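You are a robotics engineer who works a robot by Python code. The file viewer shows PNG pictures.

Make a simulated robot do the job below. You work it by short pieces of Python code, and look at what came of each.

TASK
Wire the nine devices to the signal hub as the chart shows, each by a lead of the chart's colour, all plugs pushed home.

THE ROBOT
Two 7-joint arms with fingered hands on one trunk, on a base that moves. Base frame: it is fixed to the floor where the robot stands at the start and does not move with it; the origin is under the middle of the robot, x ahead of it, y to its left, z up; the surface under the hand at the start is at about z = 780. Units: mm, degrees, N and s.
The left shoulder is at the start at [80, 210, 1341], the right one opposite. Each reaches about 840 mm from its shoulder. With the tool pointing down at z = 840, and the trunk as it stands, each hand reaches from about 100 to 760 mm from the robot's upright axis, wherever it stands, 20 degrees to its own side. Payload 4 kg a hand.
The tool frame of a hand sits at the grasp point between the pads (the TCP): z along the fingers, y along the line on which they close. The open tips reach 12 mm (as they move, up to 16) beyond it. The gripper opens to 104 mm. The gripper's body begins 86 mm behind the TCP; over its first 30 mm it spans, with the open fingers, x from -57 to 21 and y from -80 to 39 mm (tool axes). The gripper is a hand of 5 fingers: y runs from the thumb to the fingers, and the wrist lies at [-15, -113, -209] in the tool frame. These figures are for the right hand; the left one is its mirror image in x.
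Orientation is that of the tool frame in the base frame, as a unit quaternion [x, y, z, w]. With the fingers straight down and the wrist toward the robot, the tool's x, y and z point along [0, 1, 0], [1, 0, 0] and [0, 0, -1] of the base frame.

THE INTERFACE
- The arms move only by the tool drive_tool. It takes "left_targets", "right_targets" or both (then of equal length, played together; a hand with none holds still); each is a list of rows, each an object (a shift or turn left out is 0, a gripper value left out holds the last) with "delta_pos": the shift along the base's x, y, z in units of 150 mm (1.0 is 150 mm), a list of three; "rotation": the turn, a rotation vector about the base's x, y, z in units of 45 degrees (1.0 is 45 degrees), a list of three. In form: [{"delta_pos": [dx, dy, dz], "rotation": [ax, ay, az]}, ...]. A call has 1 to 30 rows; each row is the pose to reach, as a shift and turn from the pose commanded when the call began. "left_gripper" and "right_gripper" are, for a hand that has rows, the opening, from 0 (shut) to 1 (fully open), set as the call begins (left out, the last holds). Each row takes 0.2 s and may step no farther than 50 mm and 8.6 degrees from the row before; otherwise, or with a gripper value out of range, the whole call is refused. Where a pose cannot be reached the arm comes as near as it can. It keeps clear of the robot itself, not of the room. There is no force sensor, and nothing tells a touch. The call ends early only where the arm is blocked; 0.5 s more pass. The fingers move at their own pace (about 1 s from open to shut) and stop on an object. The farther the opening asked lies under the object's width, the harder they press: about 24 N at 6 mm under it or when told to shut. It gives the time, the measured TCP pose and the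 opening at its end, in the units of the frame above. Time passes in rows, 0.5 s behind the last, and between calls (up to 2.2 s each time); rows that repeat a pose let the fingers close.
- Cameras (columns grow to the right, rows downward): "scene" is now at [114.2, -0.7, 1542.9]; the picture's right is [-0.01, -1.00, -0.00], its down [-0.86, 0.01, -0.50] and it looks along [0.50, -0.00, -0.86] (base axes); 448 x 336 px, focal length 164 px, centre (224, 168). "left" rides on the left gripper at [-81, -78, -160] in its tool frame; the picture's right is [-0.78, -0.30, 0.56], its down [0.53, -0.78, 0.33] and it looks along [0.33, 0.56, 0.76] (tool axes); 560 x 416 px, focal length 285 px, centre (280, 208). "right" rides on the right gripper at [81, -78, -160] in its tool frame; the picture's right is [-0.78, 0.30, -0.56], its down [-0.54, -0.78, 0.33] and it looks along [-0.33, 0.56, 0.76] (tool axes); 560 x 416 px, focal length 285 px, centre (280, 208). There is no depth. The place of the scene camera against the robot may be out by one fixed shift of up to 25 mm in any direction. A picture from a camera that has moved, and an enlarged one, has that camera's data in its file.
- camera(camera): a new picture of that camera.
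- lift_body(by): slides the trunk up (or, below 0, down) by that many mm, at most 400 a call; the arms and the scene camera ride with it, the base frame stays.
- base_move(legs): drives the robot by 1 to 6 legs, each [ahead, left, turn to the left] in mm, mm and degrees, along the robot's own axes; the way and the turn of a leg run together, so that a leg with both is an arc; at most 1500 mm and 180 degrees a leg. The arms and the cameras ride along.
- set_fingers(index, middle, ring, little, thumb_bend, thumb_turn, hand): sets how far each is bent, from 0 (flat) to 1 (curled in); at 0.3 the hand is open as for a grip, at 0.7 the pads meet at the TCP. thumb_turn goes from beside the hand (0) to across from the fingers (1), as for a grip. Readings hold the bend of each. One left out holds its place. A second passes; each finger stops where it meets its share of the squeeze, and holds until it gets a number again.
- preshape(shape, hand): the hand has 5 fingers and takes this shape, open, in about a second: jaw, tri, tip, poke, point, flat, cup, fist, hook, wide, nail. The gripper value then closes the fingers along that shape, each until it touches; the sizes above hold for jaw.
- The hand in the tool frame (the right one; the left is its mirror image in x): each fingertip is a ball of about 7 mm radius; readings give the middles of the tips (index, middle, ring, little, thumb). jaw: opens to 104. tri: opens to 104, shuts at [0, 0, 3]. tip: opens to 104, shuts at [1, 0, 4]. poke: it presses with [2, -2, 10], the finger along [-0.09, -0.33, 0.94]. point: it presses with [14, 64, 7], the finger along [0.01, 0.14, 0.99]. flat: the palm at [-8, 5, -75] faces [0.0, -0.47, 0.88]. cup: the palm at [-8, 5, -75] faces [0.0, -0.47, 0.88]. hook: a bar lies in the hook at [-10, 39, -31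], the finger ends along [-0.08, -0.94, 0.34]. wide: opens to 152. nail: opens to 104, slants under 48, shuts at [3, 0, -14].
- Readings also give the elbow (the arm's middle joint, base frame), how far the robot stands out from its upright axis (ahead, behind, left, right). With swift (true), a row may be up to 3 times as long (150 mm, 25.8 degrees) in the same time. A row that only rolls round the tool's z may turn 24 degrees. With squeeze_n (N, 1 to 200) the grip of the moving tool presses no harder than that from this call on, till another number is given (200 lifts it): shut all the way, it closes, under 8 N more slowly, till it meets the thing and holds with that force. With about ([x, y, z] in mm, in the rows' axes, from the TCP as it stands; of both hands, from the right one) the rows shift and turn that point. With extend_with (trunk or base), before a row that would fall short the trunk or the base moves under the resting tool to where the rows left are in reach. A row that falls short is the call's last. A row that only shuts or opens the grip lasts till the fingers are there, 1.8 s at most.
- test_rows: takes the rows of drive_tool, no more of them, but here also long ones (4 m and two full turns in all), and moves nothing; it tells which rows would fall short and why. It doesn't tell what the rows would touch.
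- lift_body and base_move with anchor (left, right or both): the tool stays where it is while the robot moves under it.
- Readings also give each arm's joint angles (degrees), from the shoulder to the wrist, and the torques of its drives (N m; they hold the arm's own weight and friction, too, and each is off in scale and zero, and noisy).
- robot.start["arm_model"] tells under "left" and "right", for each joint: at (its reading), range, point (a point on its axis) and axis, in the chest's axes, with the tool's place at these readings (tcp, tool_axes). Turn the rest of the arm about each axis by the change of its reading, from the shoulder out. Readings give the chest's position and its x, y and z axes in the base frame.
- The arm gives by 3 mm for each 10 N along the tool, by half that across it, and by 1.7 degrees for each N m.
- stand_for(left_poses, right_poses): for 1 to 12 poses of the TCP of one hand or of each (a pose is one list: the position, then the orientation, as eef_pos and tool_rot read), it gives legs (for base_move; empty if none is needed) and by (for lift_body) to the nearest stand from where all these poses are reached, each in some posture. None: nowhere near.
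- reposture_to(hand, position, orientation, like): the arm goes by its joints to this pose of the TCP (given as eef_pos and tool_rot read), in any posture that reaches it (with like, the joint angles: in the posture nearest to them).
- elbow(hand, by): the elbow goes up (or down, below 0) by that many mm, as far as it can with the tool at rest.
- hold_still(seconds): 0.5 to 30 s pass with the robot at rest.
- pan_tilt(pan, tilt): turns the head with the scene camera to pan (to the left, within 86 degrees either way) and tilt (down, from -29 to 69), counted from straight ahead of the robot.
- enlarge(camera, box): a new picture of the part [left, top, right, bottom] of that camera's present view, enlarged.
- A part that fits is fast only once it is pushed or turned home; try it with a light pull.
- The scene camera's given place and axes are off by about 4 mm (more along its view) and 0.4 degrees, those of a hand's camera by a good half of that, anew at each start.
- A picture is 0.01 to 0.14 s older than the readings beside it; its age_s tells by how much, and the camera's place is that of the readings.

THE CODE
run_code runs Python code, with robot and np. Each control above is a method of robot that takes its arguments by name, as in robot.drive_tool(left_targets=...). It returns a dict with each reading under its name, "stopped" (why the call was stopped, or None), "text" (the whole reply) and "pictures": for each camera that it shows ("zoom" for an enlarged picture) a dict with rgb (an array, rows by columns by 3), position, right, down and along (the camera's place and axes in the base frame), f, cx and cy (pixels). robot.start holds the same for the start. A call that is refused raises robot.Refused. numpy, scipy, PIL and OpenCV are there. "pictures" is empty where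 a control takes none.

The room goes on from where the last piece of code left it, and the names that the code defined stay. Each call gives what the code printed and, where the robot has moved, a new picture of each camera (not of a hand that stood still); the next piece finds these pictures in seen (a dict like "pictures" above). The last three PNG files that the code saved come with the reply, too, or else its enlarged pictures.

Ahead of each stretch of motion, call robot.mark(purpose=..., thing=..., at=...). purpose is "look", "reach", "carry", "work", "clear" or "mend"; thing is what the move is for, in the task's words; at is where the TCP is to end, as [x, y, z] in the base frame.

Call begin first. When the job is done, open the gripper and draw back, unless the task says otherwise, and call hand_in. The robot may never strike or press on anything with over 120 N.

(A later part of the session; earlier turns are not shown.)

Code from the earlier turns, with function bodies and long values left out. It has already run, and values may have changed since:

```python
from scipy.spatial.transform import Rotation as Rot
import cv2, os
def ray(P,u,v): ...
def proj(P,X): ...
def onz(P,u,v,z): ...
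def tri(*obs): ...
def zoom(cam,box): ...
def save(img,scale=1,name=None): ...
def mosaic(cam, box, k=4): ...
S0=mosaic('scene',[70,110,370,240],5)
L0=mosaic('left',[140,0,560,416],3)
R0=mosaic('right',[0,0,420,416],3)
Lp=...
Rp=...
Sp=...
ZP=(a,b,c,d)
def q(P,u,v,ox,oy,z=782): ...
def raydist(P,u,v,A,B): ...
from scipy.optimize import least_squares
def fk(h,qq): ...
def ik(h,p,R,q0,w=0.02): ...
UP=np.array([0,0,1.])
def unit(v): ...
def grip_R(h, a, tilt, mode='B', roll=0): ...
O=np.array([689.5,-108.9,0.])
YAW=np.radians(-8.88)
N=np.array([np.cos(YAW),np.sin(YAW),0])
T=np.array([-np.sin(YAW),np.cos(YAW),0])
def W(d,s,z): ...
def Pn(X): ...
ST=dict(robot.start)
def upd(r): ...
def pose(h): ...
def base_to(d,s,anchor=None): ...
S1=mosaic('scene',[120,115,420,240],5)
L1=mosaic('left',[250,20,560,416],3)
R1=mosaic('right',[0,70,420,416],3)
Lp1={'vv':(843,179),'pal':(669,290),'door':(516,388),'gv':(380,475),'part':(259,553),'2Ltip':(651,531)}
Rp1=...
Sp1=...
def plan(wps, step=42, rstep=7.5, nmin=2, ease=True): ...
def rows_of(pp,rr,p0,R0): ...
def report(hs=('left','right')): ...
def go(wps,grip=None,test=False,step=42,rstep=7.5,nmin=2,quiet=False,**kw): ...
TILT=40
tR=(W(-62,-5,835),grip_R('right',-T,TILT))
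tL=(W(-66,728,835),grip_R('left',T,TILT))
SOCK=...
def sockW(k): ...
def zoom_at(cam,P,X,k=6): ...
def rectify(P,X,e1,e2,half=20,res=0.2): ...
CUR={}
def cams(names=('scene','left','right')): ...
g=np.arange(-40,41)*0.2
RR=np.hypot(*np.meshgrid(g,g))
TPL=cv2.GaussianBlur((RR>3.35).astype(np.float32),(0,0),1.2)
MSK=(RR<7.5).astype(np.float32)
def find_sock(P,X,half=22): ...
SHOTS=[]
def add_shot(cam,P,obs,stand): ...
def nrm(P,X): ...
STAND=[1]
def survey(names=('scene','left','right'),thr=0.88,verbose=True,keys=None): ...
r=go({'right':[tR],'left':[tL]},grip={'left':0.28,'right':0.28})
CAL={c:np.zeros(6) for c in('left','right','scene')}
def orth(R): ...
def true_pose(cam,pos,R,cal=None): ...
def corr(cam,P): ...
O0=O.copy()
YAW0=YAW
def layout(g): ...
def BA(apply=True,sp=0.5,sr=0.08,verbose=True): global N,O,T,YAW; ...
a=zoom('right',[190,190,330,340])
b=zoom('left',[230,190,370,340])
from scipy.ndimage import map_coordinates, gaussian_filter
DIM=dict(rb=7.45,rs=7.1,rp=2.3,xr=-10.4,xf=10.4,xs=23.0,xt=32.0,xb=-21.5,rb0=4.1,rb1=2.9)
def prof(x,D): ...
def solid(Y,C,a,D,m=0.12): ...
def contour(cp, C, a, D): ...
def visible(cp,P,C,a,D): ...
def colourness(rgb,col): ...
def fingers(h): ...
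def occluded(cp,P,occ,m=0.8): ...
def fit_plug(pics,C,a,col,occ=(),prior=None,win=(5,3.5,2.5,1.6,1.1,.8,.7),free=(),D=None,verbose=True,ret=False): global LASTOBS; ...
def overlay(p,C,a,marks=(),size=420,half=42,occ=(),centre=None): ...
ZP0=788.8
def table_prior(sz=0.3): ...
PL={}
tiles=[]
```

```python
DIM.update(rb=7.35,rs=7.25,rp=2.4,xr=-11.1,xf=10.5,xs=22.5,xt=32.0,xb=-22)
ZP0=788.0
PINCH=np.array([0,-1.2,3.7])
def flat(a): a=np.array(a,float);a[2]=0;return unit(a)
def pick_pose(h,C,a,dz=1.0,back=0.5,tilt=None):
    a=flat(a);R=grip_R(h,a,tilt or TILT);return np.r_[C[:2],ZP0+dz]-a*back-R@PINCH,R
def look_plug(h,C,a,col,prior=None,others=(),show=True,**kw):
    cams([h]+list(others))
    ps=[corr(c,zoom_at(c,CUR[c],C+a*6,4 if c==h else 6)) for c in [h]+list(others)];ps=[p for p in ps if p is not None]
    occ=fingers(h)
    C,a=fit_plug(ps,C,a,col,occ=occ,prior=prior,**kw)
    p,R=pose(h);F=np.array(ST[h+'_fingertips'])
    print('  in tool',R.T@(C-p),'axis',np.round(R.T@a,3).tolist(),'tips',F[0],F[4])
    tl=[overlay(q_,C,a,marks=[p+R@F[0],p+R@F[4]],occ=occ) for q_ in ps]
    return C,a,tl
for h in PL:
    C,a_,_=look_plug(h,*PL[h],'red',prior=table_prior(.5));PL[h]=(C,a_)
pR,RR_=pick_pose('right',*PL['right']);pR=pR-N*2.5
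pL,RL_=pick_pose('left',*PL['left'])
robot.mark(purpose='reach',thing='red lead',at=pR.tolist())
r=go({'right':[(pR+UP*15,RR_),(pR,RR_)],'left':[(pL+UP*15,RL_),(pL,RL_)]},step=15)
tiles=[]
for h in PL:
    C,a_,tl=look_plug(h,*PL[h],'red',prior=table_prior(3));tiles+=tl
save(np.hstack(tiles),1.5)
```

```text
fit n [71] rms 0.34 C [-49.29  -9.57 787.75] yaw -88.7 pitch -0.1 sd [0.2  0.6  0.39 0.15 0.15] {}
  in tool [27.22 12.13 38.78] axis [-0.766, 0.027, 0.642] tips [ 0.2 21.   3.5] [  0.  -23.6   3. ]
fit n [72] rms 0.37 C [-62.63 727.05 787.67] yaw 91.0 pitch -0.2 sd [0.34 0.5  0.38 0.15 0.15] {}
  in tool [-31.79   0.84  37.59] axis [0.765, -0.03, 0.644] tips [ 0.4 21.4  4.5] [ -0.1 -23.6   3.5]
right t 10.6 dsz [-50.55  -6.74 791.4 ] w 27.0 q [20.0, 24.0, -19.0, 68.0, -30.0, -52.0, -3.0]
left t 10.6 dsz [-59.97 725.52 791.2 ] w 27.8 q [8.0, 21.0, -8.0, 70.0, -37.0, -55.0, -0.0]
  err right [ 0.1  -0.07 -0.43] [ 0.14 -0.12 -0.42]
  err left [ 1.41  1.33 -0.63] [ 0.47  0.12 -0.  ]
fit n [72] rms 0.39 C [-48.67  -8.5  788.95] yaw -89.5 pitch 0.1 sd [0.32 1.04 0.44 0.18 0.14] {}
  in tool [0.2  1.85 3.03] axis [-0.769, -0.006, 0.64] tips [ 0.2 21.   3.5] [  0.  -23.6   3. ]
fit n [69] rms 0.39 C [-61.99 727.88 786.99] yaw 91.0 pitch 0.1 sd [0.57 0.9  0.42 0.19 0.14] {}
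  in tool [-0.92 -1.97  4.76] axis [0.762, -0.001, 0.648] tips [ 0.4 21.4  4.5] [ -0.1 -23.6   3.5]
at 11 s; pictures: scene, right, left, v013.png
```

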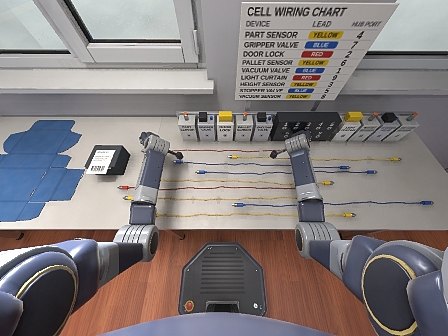

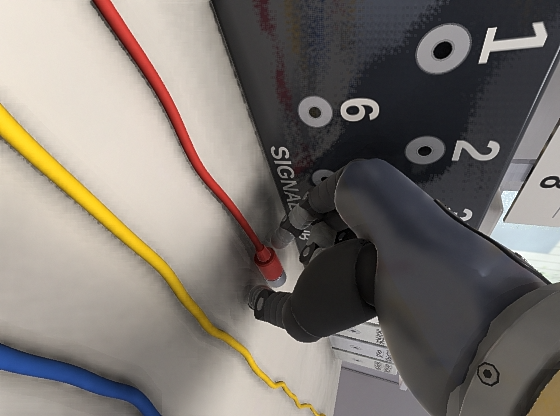

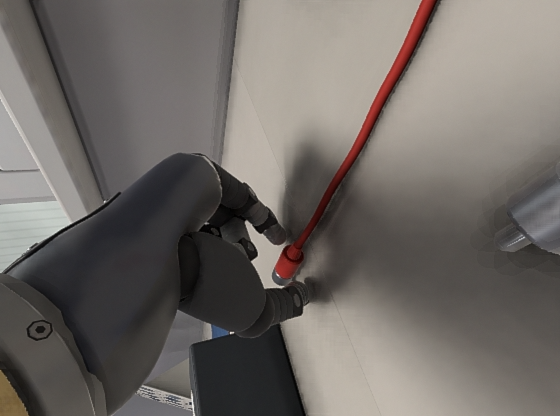

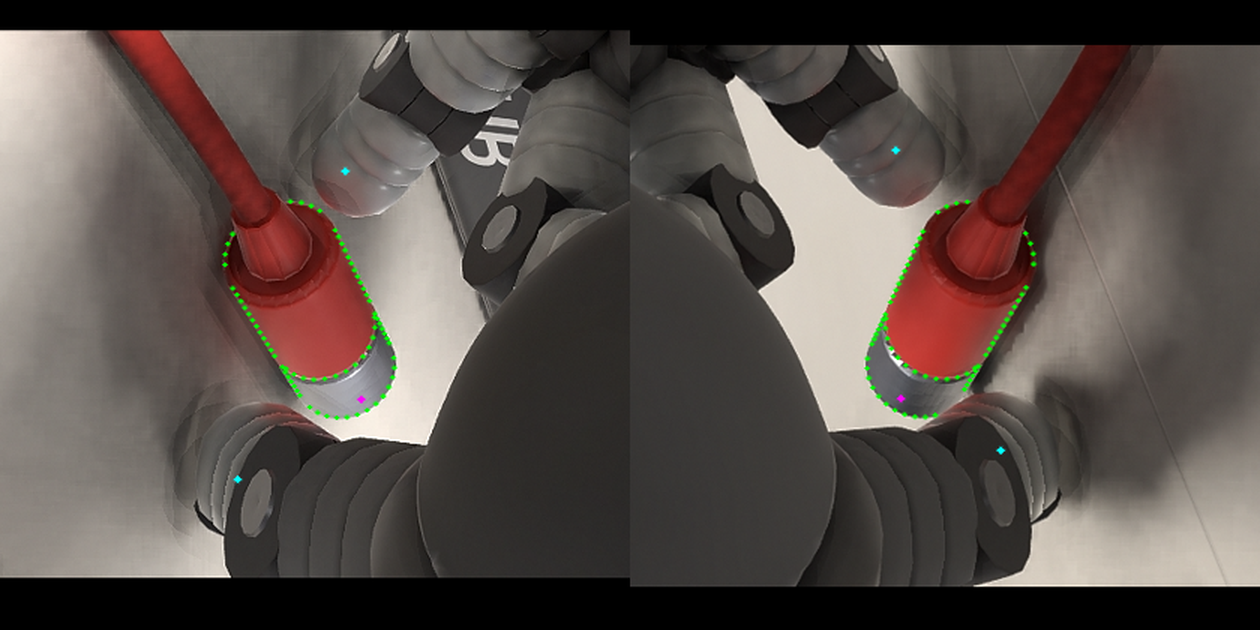

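```python
Z0={'delta_pos':[0,0,0],'rotation':[0,0,0]}
def grip(g,n=1,**kw):
    a={}
    for h,v in g.items(): a[h+'_targets']=[Z0]*n;a[h+'_gripper']=float(v)
    r=upd(robot.drive_tool(**a,**kw));report(g.keys());return r
r=grip({'left':0,'right':0})
print(r['text'])
tiles=[]
for h in PL:
    C,a_,tl=look_plug(h,*PL[h],'red',prior=table_prior(3));tiles+=tl;PL[h]=(C,a_)
save(np.hstack(tiles),1.5)
```

```text
left t 11.3 dsz [-59.96 724.82 791.9 ] w 10.8 q [8.0, 22.0, -8.0, 70.0, -37.0, -54.0, -0.0]
right t 11.3 dsz [-50.58  -6.54 791.9 ] w 10.9 q [20.0, 24.0, -19.0, 68.0, -30.0, -52.0, -4.0]
t: 11.3
left_eef_pos: [736.8, 617.8, 791.9]
left_tool_rot: [0.706, 0.618, 0.26, -0.226]
left_width: 10.8
left_shape: tip
left_bend: [0.63, 0.93, 0.95, 0.96, 0.64, 1.0]
left_fingertips: [[-0.2, 12.7, 4.9], [9.1, -4.4, -47.0], [24.8, -7.4, -54.6], [36.5, -8.0, -62.6], [0.1, -14.9, 3.1]]
left_joint angles: [7.7, 21.5, -8.0, 70.2, -37.2, -54.5, -0.3]
left_joint torques: [-0.73, 6.64, 0.0, 7.37, -0.36, -0.06, 0.32]
left_elbow: [308.0, 556.0, 934.6]
right_eef_pos: [637.9, -106.9, 791.9]
right_tool_rot: [0.707, 0.619, -0.256, 0.226]
right_width: 10.9
right_shape: tip
right_bend: [0.63, 0.93, 0.95, 0.96, 0.66, 1.0]
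right_fingertips: [[1.2, 14.6, 5.1], [-9.4, -3.4, -47.0], [-25.5, -7.6, -55.0], [-37.3, -8.5, -61.4], [-0.1, -14.7, 3.4]]
right_joint angles: [20.0, 24.0, -19.4, 68.1, -30.0, -51.5, -3.5]
right_joint torques: [0.46, 13.88, 0.89, 5.69, -0.25, 0.24, 0.13]
right_elbow: [244.3, 80.0, 938.9]
left joints allow a turn about the tool's z of: [110.0, -80.0]
right joints allow a turn about the tool's z of: [80.0, -100.0]
trunk travel left (down, up): [-596.0, 244.0]
robot x, y, heading: [111.0, 359.3, -8.5]
stands out: [635.0, 270.0, 370.0, 399.0]
chest position: [110.8, 357.4, 1221.3]
chest axes: [[0.9889, -0.1489, -0.0021], [0.1489, 0.9889, 0.0002], [0.0021, -0.0005, 1.0]]
head pan, tilt: [-0.3, 59.6]
fit n [48] rms 0.40 C [-48.17  -9.12 788.76] yaw -88.3 pitch -0.1 sd [0.4  1.19 0.51 0.22 0.16] {}
  in tool [0.01 2.36 4.09] axis [-0.766, 0.012, 0.643] tips [ 1.2 14.6  5.1] [ -0.1 -14.7   3.4]
fit n [40] rms 0.25 C [-61.11 728.67 786.66] yaw 90.5 pitch -0.0 sd [0.81 1.18 0.56 0.25 0.17] {}
  in tool [-0.44 -1.1   6.5 ] axis [0.762, 0.006, 0.647] tips [-0.2 12.7  4.9] [  0.1 -14.9   3.1]
at 11 s; pictures: scene, right, left, v014.png
```

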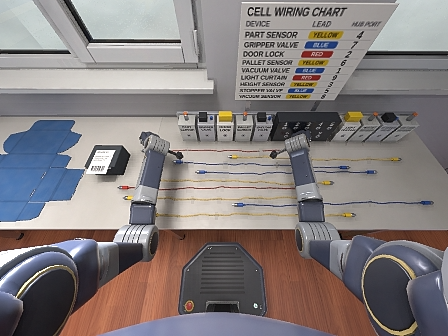

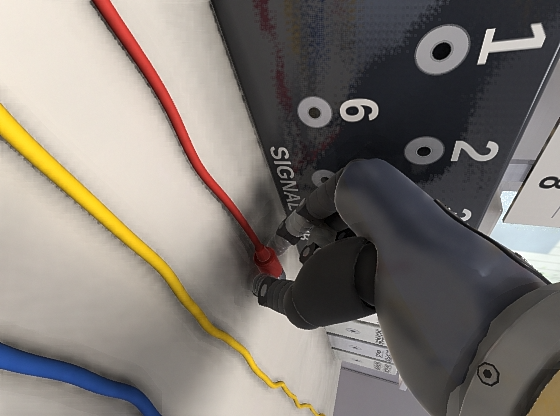

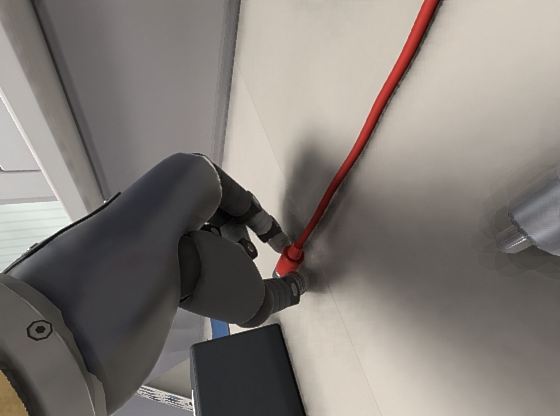

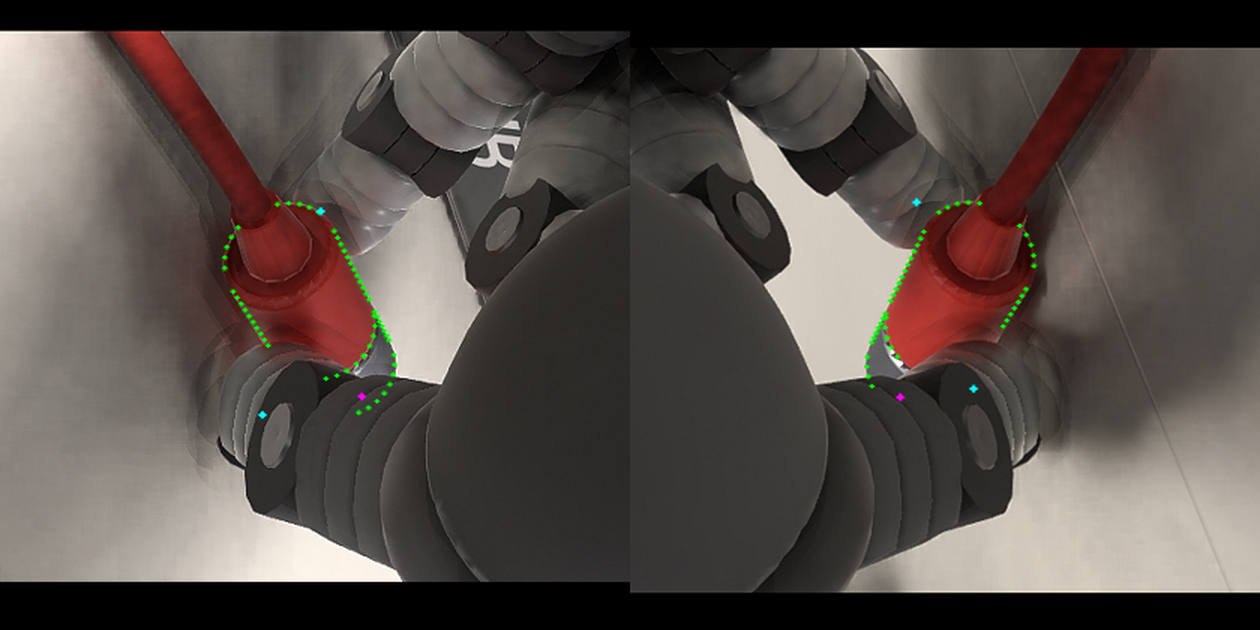

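```python
HELD={}
def set_held(h,C,a): p,R=pose(h);HELD[h]=(R.T@(C-p),R.T@a)
def held(h): p,R=pose(h);return p+R@HELD[h][0],R@HELD[h][1]
for h in PL: set_held(h,*PL[h])
def align(u,v):
    c=np.cross(u,v);s=np.linalg.norm(c);return Rot.from_rotvec(c/max(s,1e-9)*np.arctan2(s,u@v)).as_matrix()
def plug_pose(h,C,a=None,roll=0):
    # roll>0: the hand leans outward
    a=N if a is None else unit(a)
    R=grip_R(h,a,TILT,'B',roll*(1 if h=='right' else -1));R=align(R@HELD[h][1],a)@R
    return np.array(C)-R@HELD[h][0],R
for lat in(-380,-130,0,100):
  for roll in(-15,0,15,30):
    R=grip_R('right',[1,0,0],TILT,'B',roll);x,e=ik('right',np.array([620,lat,825-1221]),R,np.array([20,30,0,65,30,-55,-90]))
    print(lat,roll,np.round(x),round(e,1),np.round(fk('right',x)[2][3]+[0,0,1221]),np.round(R@[-15,-113,-209]))
wp={'right':[plug_pose('right',W(-58,-12,815),-T),plug_pose('right',W(-90,-110,850))],'left':[plug_pose('left',W(-66,718,815),T),plug_pose('left',W(-95,570,860))]}
go(wp,test=True)
```

```text
-380 -15 [  31.   41.   -4.   52.   42.  -78. -140.] 0.0 [ 233. -306.  983.] [-123.  -65.  193.]
-380 0 [  33.   47.    4.   37.   50.  -82. -145.] 0.0 [ 252. -320. 1003.] [-123. -113.  170.]
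-380 15 [  36.   57.   14.   13.   51.  -85. -153.] 0.0 [ 276. -347. 1043.] [-123. -153.  135.]
-380 30 [  39.   58.   21.    5.   54.  -89. -153.] 24.3 [ 273. -359. 1049.] [-123. -183.   91.]
-130 -15 [   7.   29.  -14.   71.   31.  -65. -106.] 0.0 [ 206. -231.  951.] [-123.  -65.  193.]
-130 0 [  10.   28.   -8.   67.   47.  -64. -115.] 0.0 [ 200. -233.  948.] [-123. -113.  170.]
-130 15 [  10.   29.    0.   60.   62.  -67. -124.] 0.0 [ 201. -231.  948.] [-123. -153.  135.]
-130 30 [   8.   30.   11.   49.   74.  -73. -133.] 0.0 [ 212. -226.  953.] [-123. -183.   91.]
0 -15 [ -9.  34. -18.  64.  22. -57. -87.] 0.0 [ 230. -192.  963.] [-123.  -65.  193.]
0 0 [ -5.  31. -13.  64.  40. -52. -98.] 0.0 [ 213. -203.  953.] [-123. -113.  170.]
0 15 [  -4.   28.   -6.   60.   60.  -50. -112.] 0.0 [ 201. -204.  948.] [-123. -153.  135.]
0 30 [  -7.   28.    6.   52.   78.  -55. -128.] 0.0 [ 198. -193.  947.] [-123. -183.   91.]
100 -15 [-22.  43. -17.  50.  15. -50. -74.] 0.0 [ 256. -143.  989.] [-123.  -65.  193.]
100 0 [-18.  37. -14.  54.  32. -43. -85.] 0.0 [ 237. -163.  971.] [-123. -113.  170.]
100 15 [ -16.   33.   -8.   53.   56.  -38. -104.] 0.0 [ 220. -172.  960.] [-123. -153.  135.]
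100 30 [ -20.   32.    7.   47.   79.  -42. -128.] 0.0 [ 209. -158.  956.] [-123. -183.   91.]
13 rows: every row is in reach
left fingertips at the last pose, as now bent (base frame): [[677.0, 456.0, 860.0], [652.0, 476.0, 905.0], [660.0, 478.0, 922.0], [664.0, 479.0, 934.0], [679.0, 484.0, 861.0]]
right fingertips at the last pose, as now bent (base frame): [[585.0, -191.0, 847.0], [556.0, -206.0, 894.0], [563.0, -210.0, 910.0], [567.0, -212.0, 923.0], [580.0, -220.0, 850.0]]
at 11 s; pictures: scene
```

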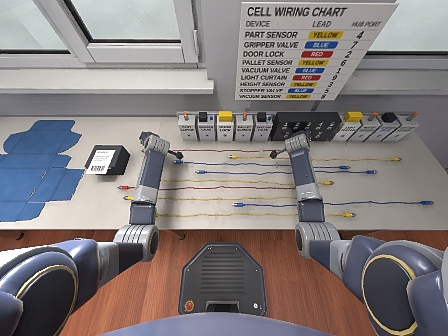

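```python
wp={'right':[plug_pose('right',W(-58,-12,815),-T),plug_pose('right',W(-90,-50,850),roll=-10)],'left':[plug_pose('left',W(-66,718,815),T),plug_pose('left',W(-100,520,860))]}
robot.mark(purpose='carry',thing='red lead',at=wp['right'][-1][0].tolist())
r=go(wp)
tiles=[]
for h,o in(('right','left'),('left','right')):
    C,a_,tl=look_plug(h,*held(h),'red',others=[o,'scene']);tiles.append(np.hstack(tl+[np.zeros_like(tl[0])]*(3-len(tl))))
save(np.vstack(tiles))
```

```text
right t 15.2 dsz [-92.29 -51.5  851.3 ] w 8.3 q [54.0, 38.0, -24.0, 64.0, 58.0, -86.0, -137.0]
left t 15.2 dsz [-103.54  519.31  862.6 ] w 9.9 q [19.0, 15.0, -14.0, 93.0, 45.0, -74.0, -107.0]
  err right [ 0.37  0.24 -2.2 ] [-0.01 -0.09  0.06]
  err left [ 0.32  0.43 -2.64] [0.42 0.19 0.72]
fit n [39, 29] rms 0.65 C [-90.67 -51.58 845.32] yaw 3.8 pitch -2.8 sd [0.43 0.11 0.23 0.18 0.23] {}
  in tool [2.58 0.98 5.55] axis [-0.738, 0.085, 0.669] tips [ 1.8 12.1  4.1] [  0.3 -11.8   3.3]
fit n [36, 0] rms 0.34 C [-102.15  520.16  856.64] yaw 0.6 pitch 1.2 sd [1.53 1.02 0.8  0.38 0.4 ] {}
  in tool [-2.76 -0.79  5.47] axis [0.779, 0.008, 0.627] tips [-1.9 10.1  3.5] [ -0.8 -13.    2.8]
at 15 s; pictures: scene, right, left, v015.png
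```

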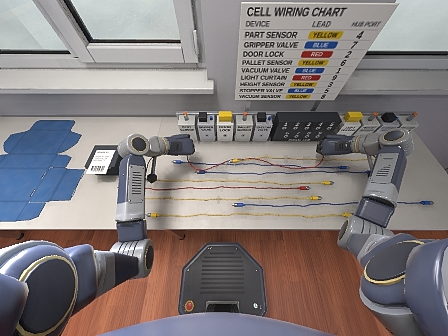

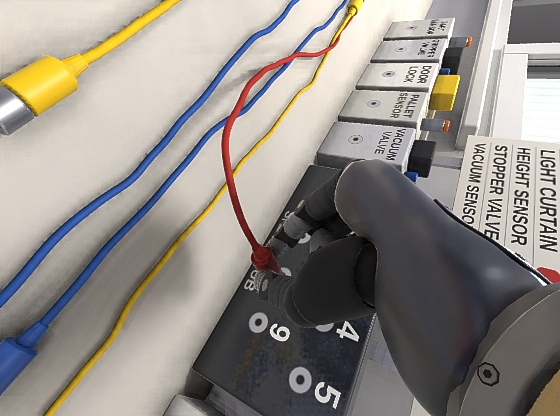

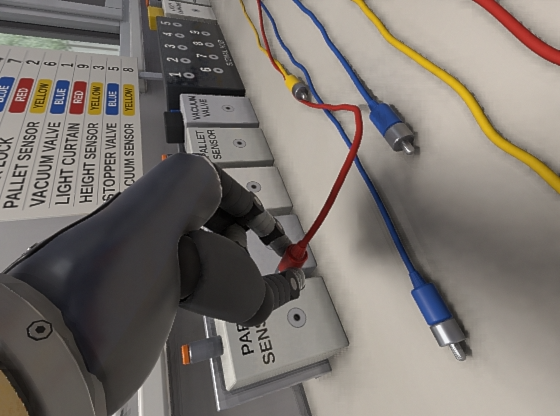

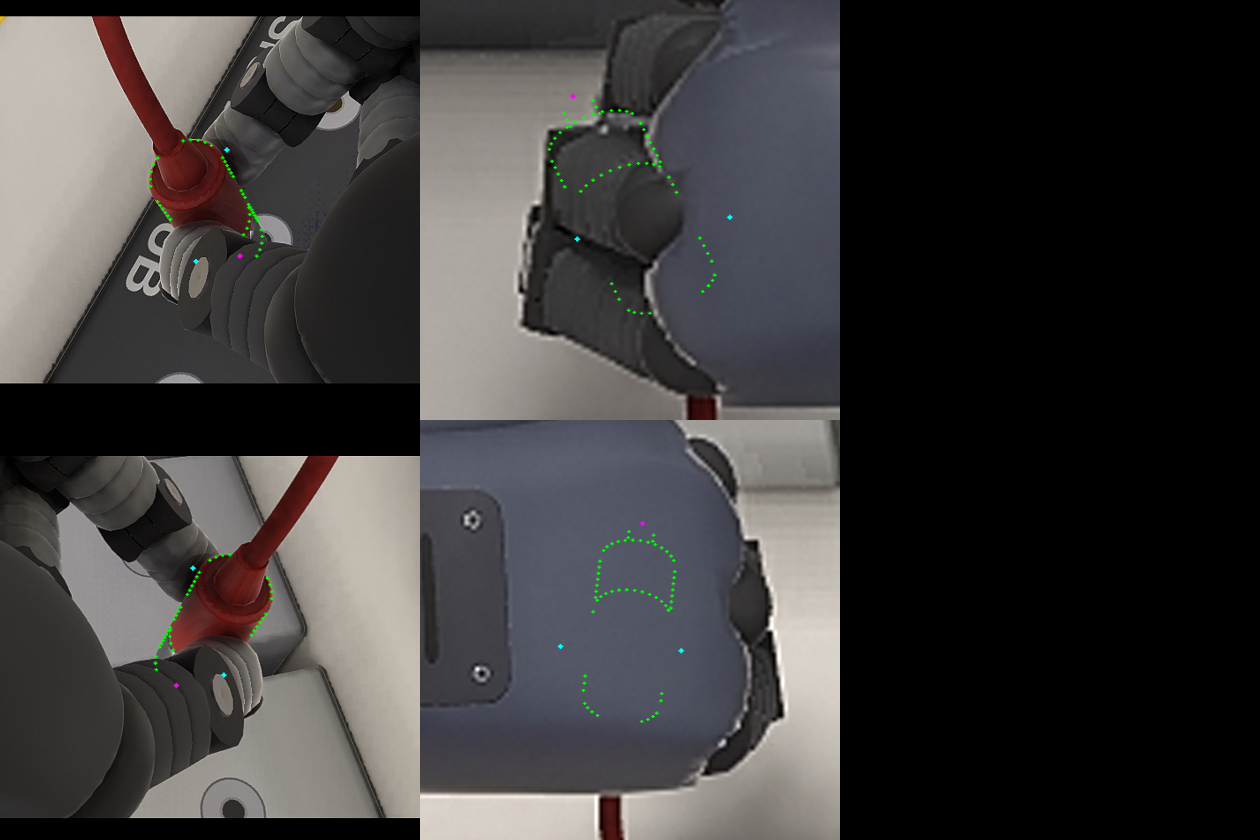

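```python
r=robot.camera(camera='right');print(r['text']);print(ST['right_bend'],ST['left_bend'])
a=zoom('right',[225,215,325,315]);b=zoom('left',[235,215,335,315])
save(np.hstack([a['rgb'],b['rgb']]),1.4)
S=mosaic('scene',[110,110,430,240],4);save(S)
```

```text
taken
[0.66, 1.0, 1.0, 1.0, 0.67, 1.0] [0.67, 1.0, 1.0, 1.0, 0.65, 1.0]
at 15 s; pictures: v016.png, v017.png
```

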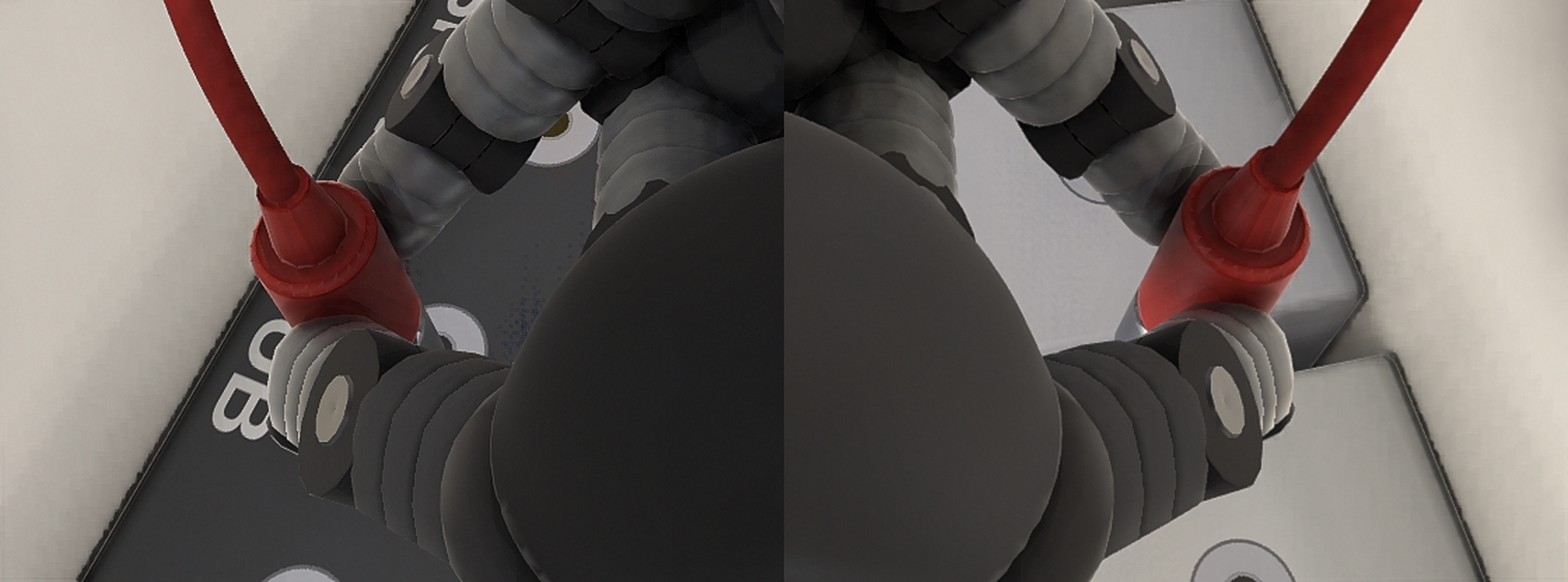

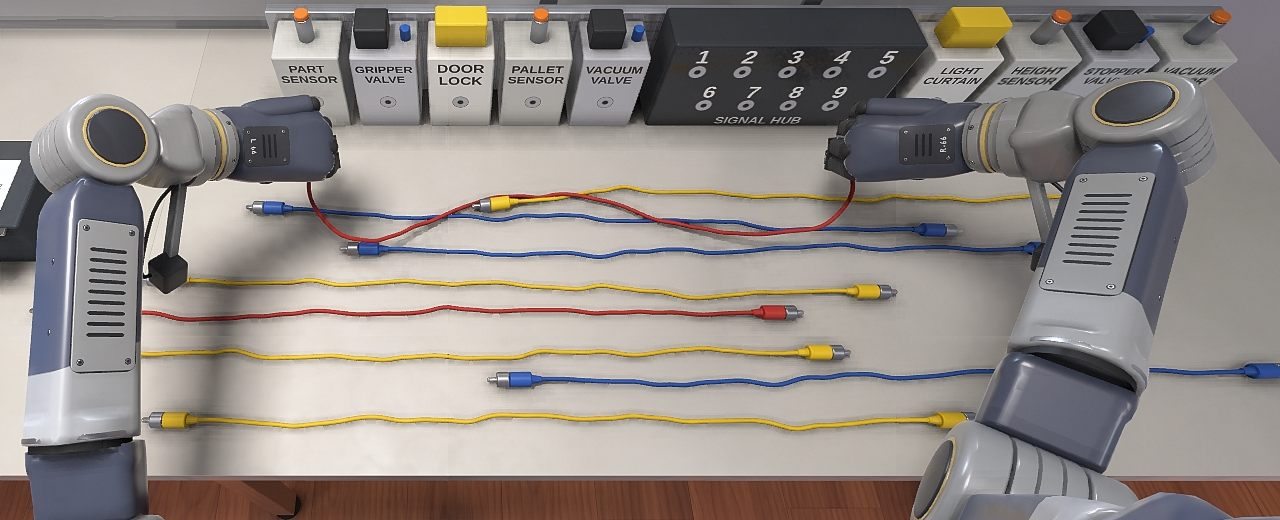

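```python
for h in('right','left'):
    C,a_,tl=look_plug(h,*held(h),'red');set_held(h,C,a_)
wp={'right':[plug_pose('right',W(-150,60,1010),roll=-10)],'left':[plug_pose('left',W(-150,400,1010),roll=-10)]}
robot.mark(purpose='carry',thing='red lead',at=W(-150,-190,1010).tolist())
r=go(wp)
print(ST['right_fingertips'],ST['left_fingertips'])
```

```text
fit n [39] rms 0.43 C [-91.08 -52.07 845.91] yaw 1.2 pitch 0.2 sd [1.74 0.4  0.92 0.31 0.43] {}
  in tool [2.56 0.39 4.9 ] axis [-0.769, 0.031, 0.639] tips [ 1.8 12.1  4.1] [  0.3 -11.8   3.3]
fit n [36] rms 0.34 C [-102.05  520.11  856.6 ] yaw 0.7 pitch 1.3 sd [1.53 1.02 0.8  0.38 0.4 ] {}
  in tool [-2.71 -0.74  5.57] axis [0.779, 0.007, 0.627] tips [-1.9 10.1  3.5] [ -0.8 -13.    2.8]
right t 16.9 dsz [-152.44   61.34 1015.5 ] w 8.2 q [51.0, 38.0, -24.0, 104.0, 60.0, -105.0, -100.0]
left t 16.9 dsz [-150.22  398.07 1016.6 ] w 10.0 q [-0.0, 34.0, -24.0, 111.0, 26.0, -96.0, -67.0]
  err right [-1.27  0.75  0.11] [-0.06  0.16  0.26]
  err left [ 1.15 -0.15  0.78] [-0.29  0.11 -0.07]
[[2.1, 5.2, 1.7], [-8.0, -1.9, -59.5], [-25.2, -4.9, -66.2], [-36.4, -5.5, -71.4], [4.6, -4.6, 1.3]] [[-1.9, 10.1, 3.5], [8.0, -2.5, -58.5], [25.0, -3.8, -65.9], [37.2, -6.2, -71.2], [-0.8, -13.0, 2.8]]
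at 17 s; pictures: scene, right, left, 219_zoom.png, 221_zoom.png
```

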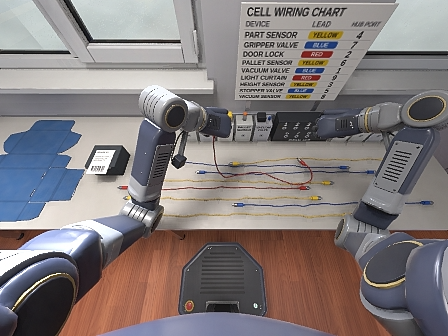

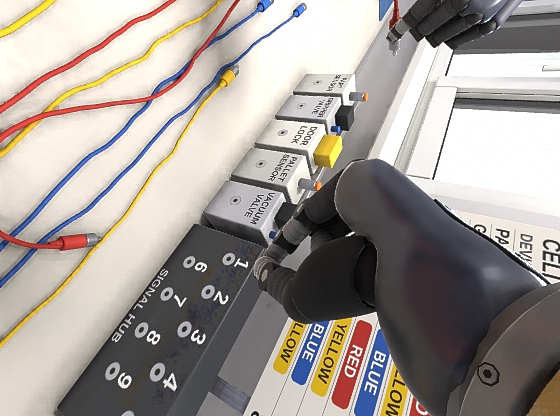

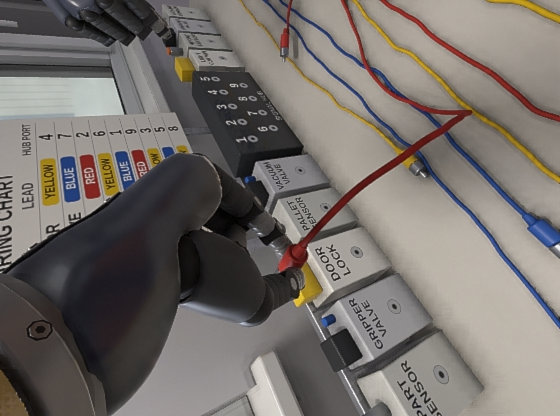

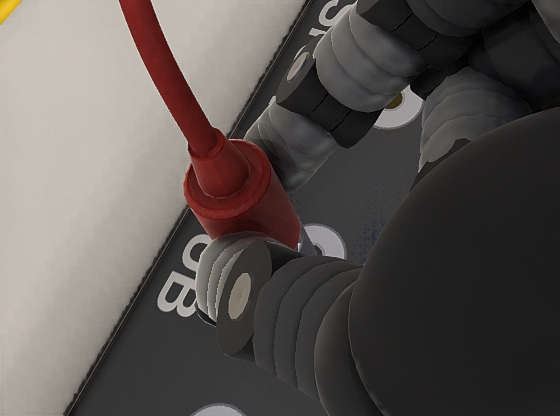

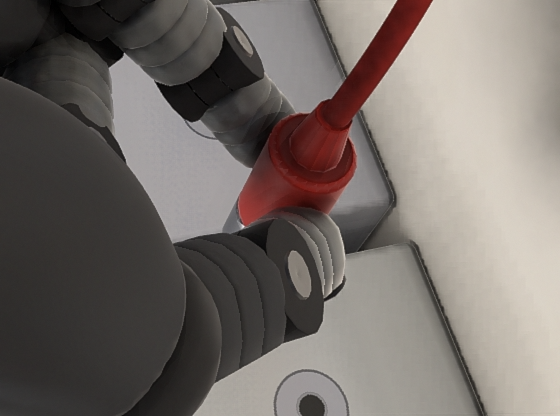

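```python
a=zoom('right',[365,0,458,69]);b=zoom('left',[235,215,335,315]);c=zoom('right',[235,215,335,315]);d=zoom('left',[110,0,203,69])
save(np.vstack([np.hstack([a['rgb'],b['rgb']]),np.hstack([c['rgb'],d['rgb']])]),1.4)
C,a_,tl=look_plug('left',*held('left'),'red',others=['right'])
save(np.hstack(tl),1.5)
print(r['text'])
```

```text
fit n [39, 43] rms 0.53 C [-151.05  400.41 1010.68] yaw 0.3 pitch 0.4 sd [0.1  0.08 0.08 0.17 0.1 ] {}
  in tool [-4.54 -1.31  4.34] axis [0.783, 0.0, 0.622] tips [-1.9 10.1  3.5] [ -0.8 -13.    2.8]
t: 16.9
left_eef_pos: [599.2, 308.0, 1016.6]
left_tool_rot: [0.936, -0.095, 0.336, -0.056]
left_width: 10.0
left_shape: tip
left_bend: [0.67, 1.0, 1.0, 1.0, 0.65, 1.0]
left_fingertips: [[-1.9, 10.1, 3.5], [8.0, -2.5, -58.5], [25.0, -3.8, -65.9], [37.2, -6.2, -71.2], [-0.8, -13.0, 2.8]]
left_joint angles: [-0.1, 34.1, -23.9, 110.7, 26.0, -96.2, -66.7]
left_joint torques: [-0.54, 7.32, 0.98, 5.74, -0.01, 0.8, 0.25]
left_elbow: [369.4, 536.9, 961.3]
right_eef_pos: [547.2, -24.7, 1015.5]
right_tool_rot: [0.052, 0.935, -0.112, 0.331]
right_width: 8.2
right_shape: tip
right_bend: [0.71, 1.0, 1.0, 1.0, 0.68, 1.0]
right_fingertips: [[2.1, 5.2, 1.7], [-8.0, -1.9, -59.5], [-25.2, -4.9, -66.2], [-36.4, -5.5, -71.4], [4.6, -4.6, 1.3]]
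right_joint angles: [51.3, 37.6, -24.2, 104.1, 59.5, -105.1, -100.3]
right_joint torques: [0.49, 14.05, 2.27, 3.38, 0.52, 0.57, 0.07]
right_elbow: [233.4, -12.0, 972.1]
left joints allow a turn about the tool's z of: [190.0, -260.0]
right joints allow a turn about the tool's z of: [360.0, -160.0]
trunk travel left (down, up): [-596.0, 244.0]
robot x, y, heading: [111.0, 359.3, -8.5]
stands out: [511.0, 270.0, 280.0, 441.0]
chest position: [110.1, 355.4, 1221.5]
chest axes: [[0.9889, -0.1488, -0.0024], [0.1488, 0.9889, 0.0007], [0.0022, -0.0011, 1.0]]
head pan, tilt: [-0.3, 59.6]
at 17 s; pictures: v018.png, v019.png
```

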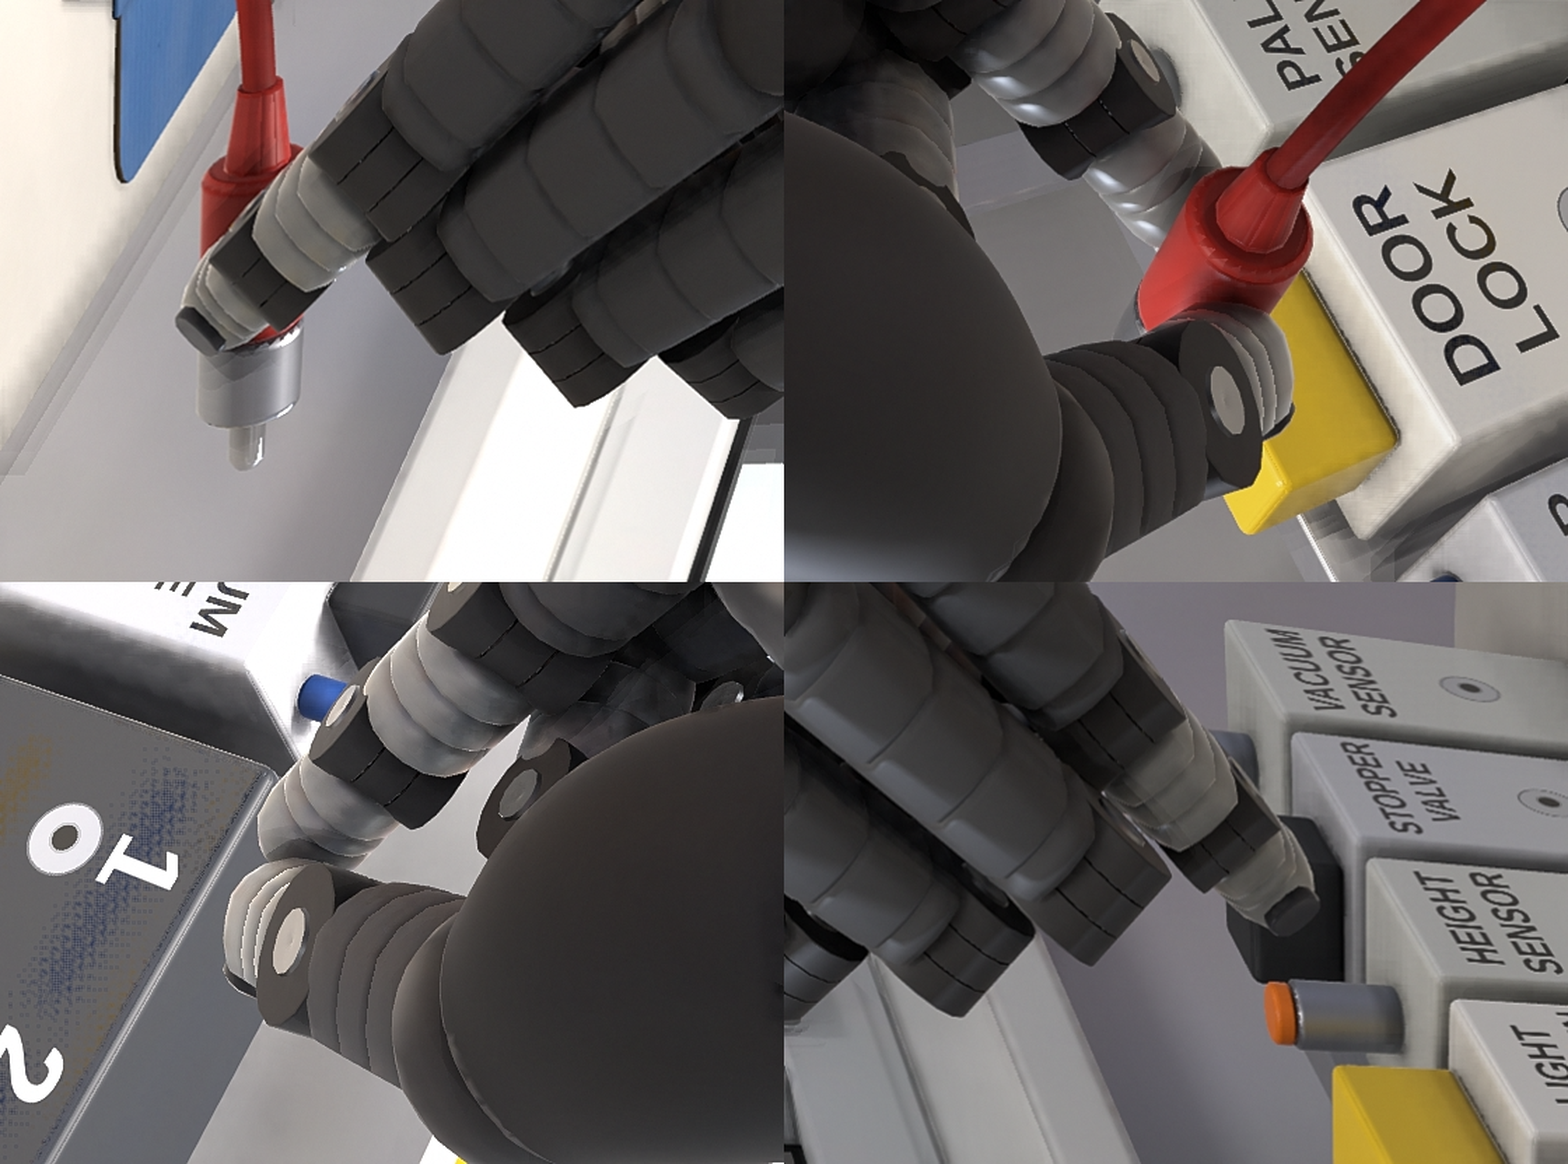

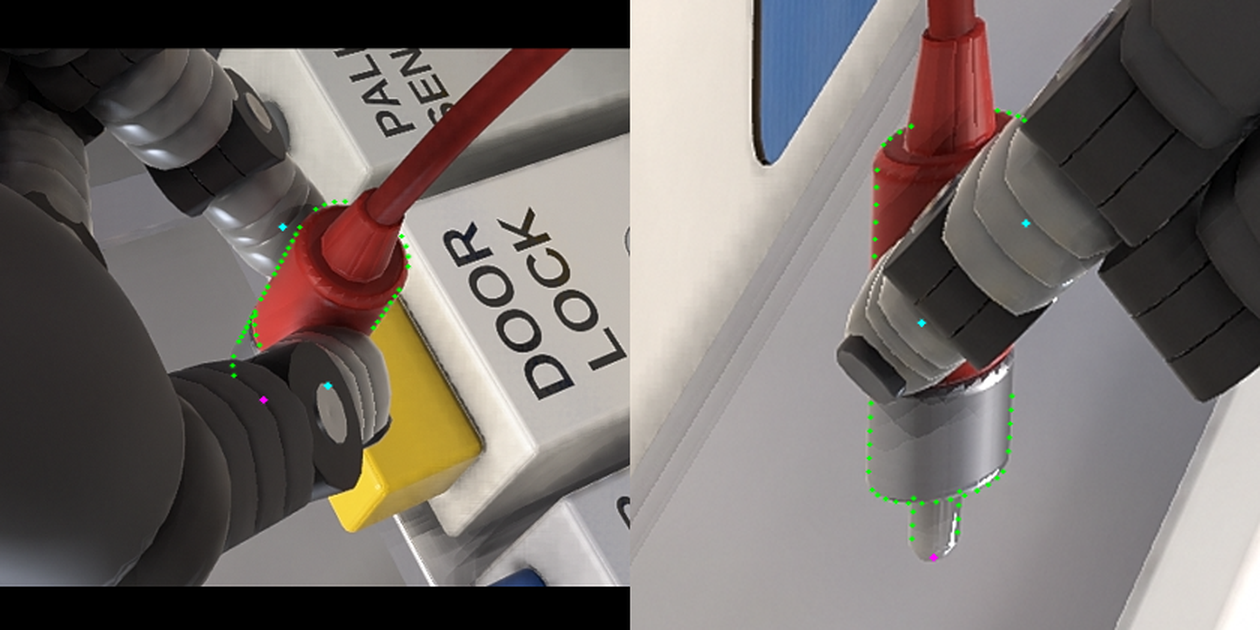

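```python
survey();x=BA()
cams()
pr=corr('right',CUR['right']);C=onz(pr,74,242,ZP0);a_=unit(onz(pr,98,239,ZP0)-C);print(Pn(C),a_)
ps=[corr(c,zoom_at(c,CUR[c],C,6)) for c in('right','left','scene')]
C,a_=fit_plug(ps,C,a_,'red',prior=table_prior(5));PL['right']=(C,a_)
save(np.hstack([overlay(p,C,a_) for p in ps]))
def topview(z=785,d=(-430,60),s=(-620,900),res=1.0,k=3):
    cams(['scene']);P=corr('scene',CUR['scene'])
    uv=proj(P,np.array([W(a,b,z) for a in d for b in s]));box=[max(0,uv[:,0].min()),max(0,uv[:,1].min()),min(448,uv[:,0].max()),min(336,uv[:,1].max())]
    M=corr('scene',mosaic('scene',[int(box[0]),int(box[1]),int(box[2]),int(box[3])],k))
    im=rectify(M,W(np.mean(d),np.mean(s),z),-T,-N,((s[1]-s[0])/2,(d[1]-d[0])/2),res).copy()
    for ss in range(int(np.ceil(s[0]/100))*100,s[1],100):
        u=int((s[1]-ss)/res);cv2.line(im,(u,im.shape[0]-12),(u,im.shape[0]),(255,255,255),1);cv2.putText(im,str(ss),(u-14,im.shape[0]-16),0,.4,(0,255,255),1,cv2.LINE_AA)
    for dd in range(-400,1,100):
        v=int((d[1]-dd)/res);cv2.line(im,(0,v),(12,v),(255,255,255),1);cv2.putText(im,str(dd),(14,v+4),0,.4,(0,255,255),1,cv2.LINE_AA)
    return im
save(topview())
```

```text
scene  1:[-0.2 -0.2] 2:[-0.2 -0.2] 3:[-0.4 -0.2] 6:[-0.2 -0.4] 7:[-0.2 -0.2] 8:[-0.4 -0.4] vv:[-0.2 -0.2] pal:[-0.2 -0.2] hs:[-0.4 -0.4] sv:[-0.6 -0.4]
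left  1:[-0.2  0.8] 2:[0. 1.] 3:[0. 1.] 4:[0.2 1.2] 5:[0.  1.2] 6:[-0.2  1. ] 7:[0. 1.] 8:[-0.2  1. ] 9:[0.  1.2] vv:[-0.4  0.8] pal:[-0.4  0.6] door:[-0.4  0.4] gv:[-0.4  0.4] part:[-0.4  0.2] lc:[0.4 1.4] hs:[0.6 1.4] sv:[1.  1.6] vs:[1.2 1.8]
right  1:[0.2 0. ] 2:[0.4 0.2] 3:[0.4 0.2] 4:[0.4 0.4] 6:[0.2 0.2] 7:[0.2 0.2] 8:[0.4 0.4] 9:[0.4 0.4] vv:[0. 0.] pal:[ 0.  -0.2] door:[-0.2 -0.2] gv:[-0.2 -0.4] part:[-0.2 -0.6]
rms 0.3349525360236725 max 1.8068527285123201
panel [-0.97  0.96  0.36  2.7   2.65  6.65 -1.46  0.02 -1.49] 
   sd [0.5  0.4  0.07 0.77 0.78 0.78 0.1  0.06 0.17]
left [ 0.01  0.43 -0.03  0.1   0.03 -0.06] [0.64 0.62 0.81 0.09 0.06 0.06]
right [ 1.2  -1.45 -1.24  0.22  0.1  -0.1 ] [0.61 0.53 0.69 0.07 0.05 0.06]
scene [ 3.21 -3.99  9.38  0.09 -0.   -0.42] [0.87 1.92 1.1  0.13 0.06 0.07]
  scene 0 13 [-0.37 -0.27  0.13 -0.01  0.02 -0.01]
  left 1 5 [ 0.28 -0.19 -0.28 -0.02 -0.03  0.03]
  right 1 9 [-0.23 -0.85  0.09 -0.06  0.02 -0.02]
  scene 1 13 [-0.03  0.14  0.18 -0.   -0.    0.  ]
  scene 1 12 [ 0.35 -0.01 -0.25 -0.   -0.    0.  ]
  left 1 5 [-0.36  0.24  0.9   0.07 -0.02 -0.07]
  right 1 6 [ 0.75 -0.02 -0.05 -0.04 -0.07  0.01]
  scene 1 14 [ 0.05  0.03 -0.08  0.   -0.01  0.01]
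  right 1 5 [ 0.06 -0.04  0.08  0.02 -0.01  0.  ]
  scene 1 10 [ 0.06  0.03 -0.02 -0.   -0.    0.01]
  left 1 18 [ 0.04  0.13 -0.15  0.05 -0.   -0.01]
  right 1 13 [-0.32 -0.11  0.18  0.04  0.   -0.02]
[-126.13   18.01  788.  ] [0.85 0.53 0.  ]
fit n [10, 18, 24] rms 0.47 C [-127.83   10.11  787.76] yaw 44.4 pitch 0.0 sd [0.34 0.55 0.28 0.5  0.19] {}
at 17 s; pictures: v020.png, v021.png
```

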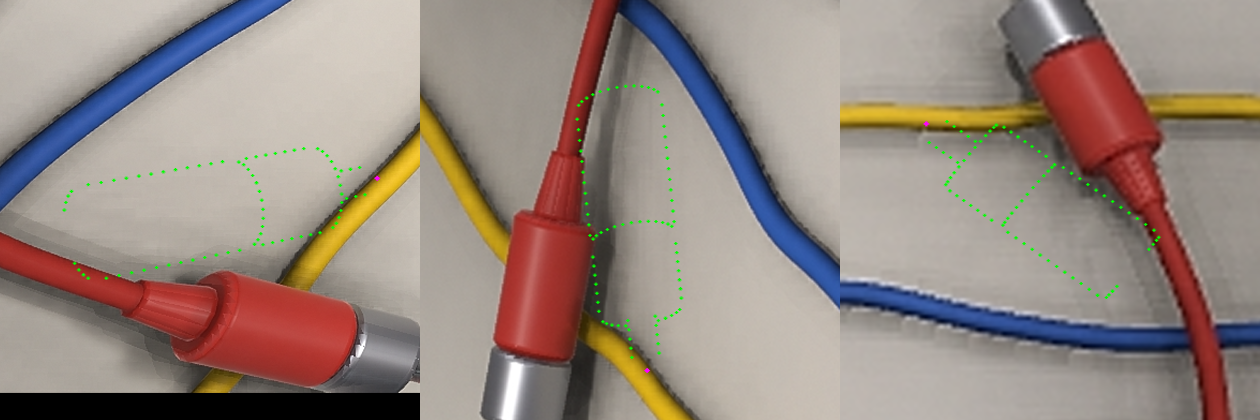

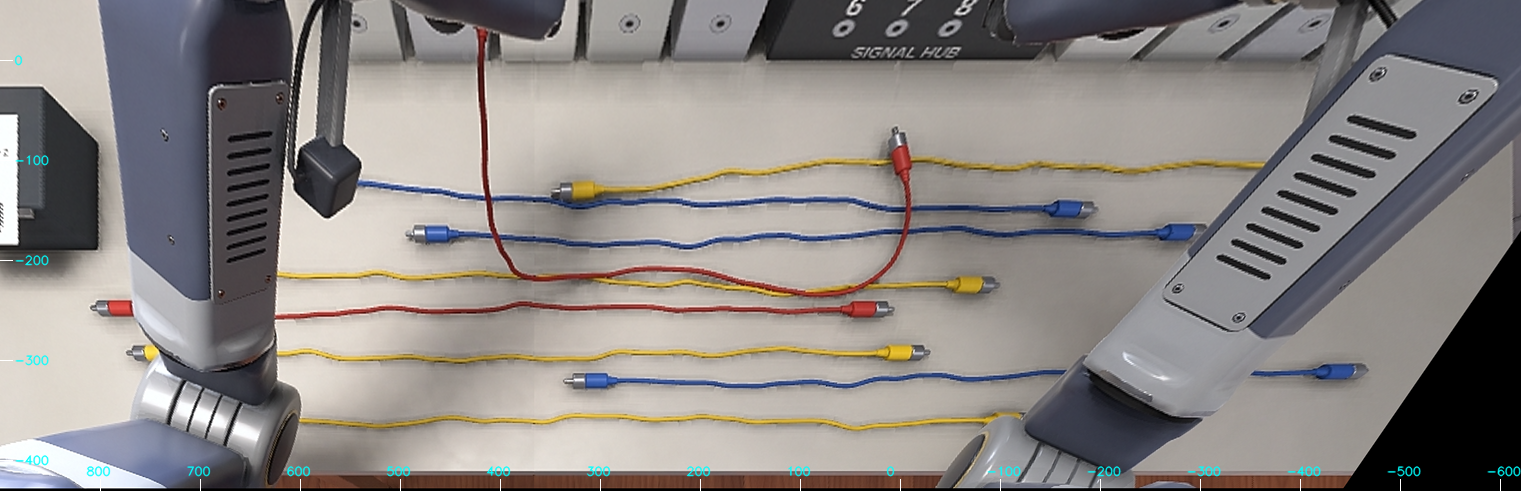

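```python
def dirv(yaw,pitch=0): y,p=np.radians([yaw,pitch]);return (N*np.cos(y)+T*np.sin(y))*np.cos(p)+UP*np.sin(p)
C=W(-100,-1,791);a_=dirv(12,-5)
ps=[corr(c,zoom_at(c,CUR[c],C,6)) for c in('right','left','scene')]
C,a_=fit_plug(ps,C,a_,'red');PL['right']=(C,a_)
save(np.hstack([overlay(p,C,a_) for p in ps]))
```

```text
fit n [77, 82, 80] rms 0.41 C [-104.73    3.78  793.62] yaw 15.1 pitch 3.2 sd [0.06 0.05 0.08 0.08 0.13] {}
at 17 s; pictures: v022.png
```

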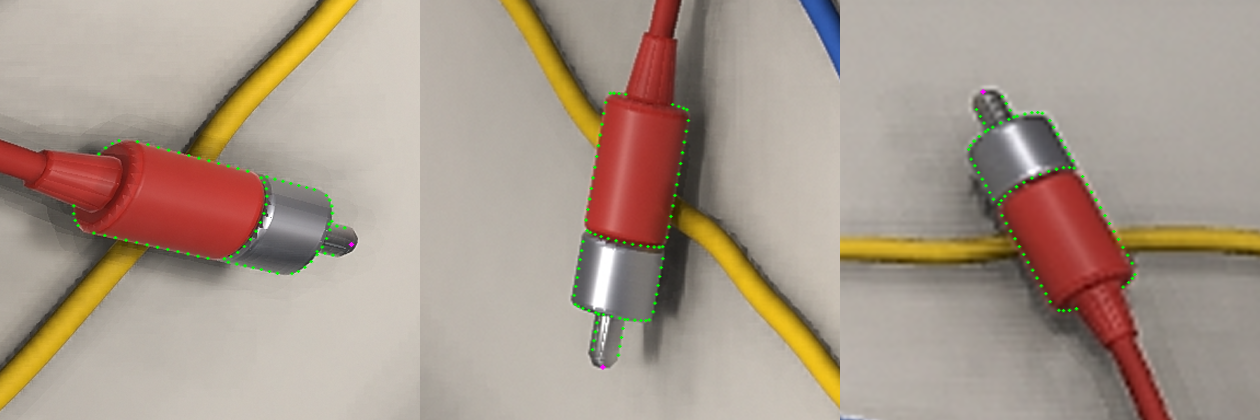

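```python
def pick_pose(h,C,a,dz=0.0,back=0.0,tilt=None):
    R=grip_R(h,a,tilt or TILT);return np.array(C)+UP*dz-unit(a)*back-R@PINCH,R
PINCH=np.array([0,-1.0,4.0])
p,R=pick_pose('right',*PL['right'],dz=-0.5)
robot.mark(purpose='mend',thing='red lead',at=p.tolist())
pl=pose('left')
r=go({'right':[(p+UP*25,R)],'left':[pl]},grip={'right':0.32,'left':0},squeeze_n=10)
C,a_,tl=look_plug('right',*PL['right'],'red',others=['left','scene']);PL['right']=(C,a_)
C,a_,tl2=look_plug('left',*held('left'),'red')
save(np.hstack(tl+tl2))
```

```text
right t 19.2 dsz [-107.24    1.85  822.6 ] w 34.0 q [51.0, 39.0, -23.0, 51.0, 68.0, -94.0, -153.0]
left t 19.2 dsz [-150.11  398.17 1016.3 ] w 10.6 q [0.0, 34.0, -24.0, 111.0, 26.0, -96.0, -67.0]
  err right [ 0.39 -2.19  1.56] [ 0.22 -0.1   0.07]
  err left [-0.03  0.2  -0.3 ] [-0.15  0.    0.07]
fit n [71, 63, 30] rms 0.56 C [-103.87    2.55  793.46] yaw 16.2 pitch 3.2 sd [0.07 0.07 0.08 0.11 0.11] {}
  in tool [17.47 -0.31 23.58] axis [-0.765, 0.019, 0.643] tips [ 0.  23.1  4.3] [  0.2 -25.8   3. ]
fit n [40] rms 0.28 C [-151.14  400.83 1011.85] yaw 1.7 pitch 1.7 sd [1.27 0.75 0.78 0.39 0.5 ] {}
  in tool [-3.81 -1.89  3.13] axis [0.795, -0.027, 0.606] tips [-0.6 11.6  4.1] [ -1.1 -14.4   1.6]
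at 19 s; pictures: scene, right, v023.png
```

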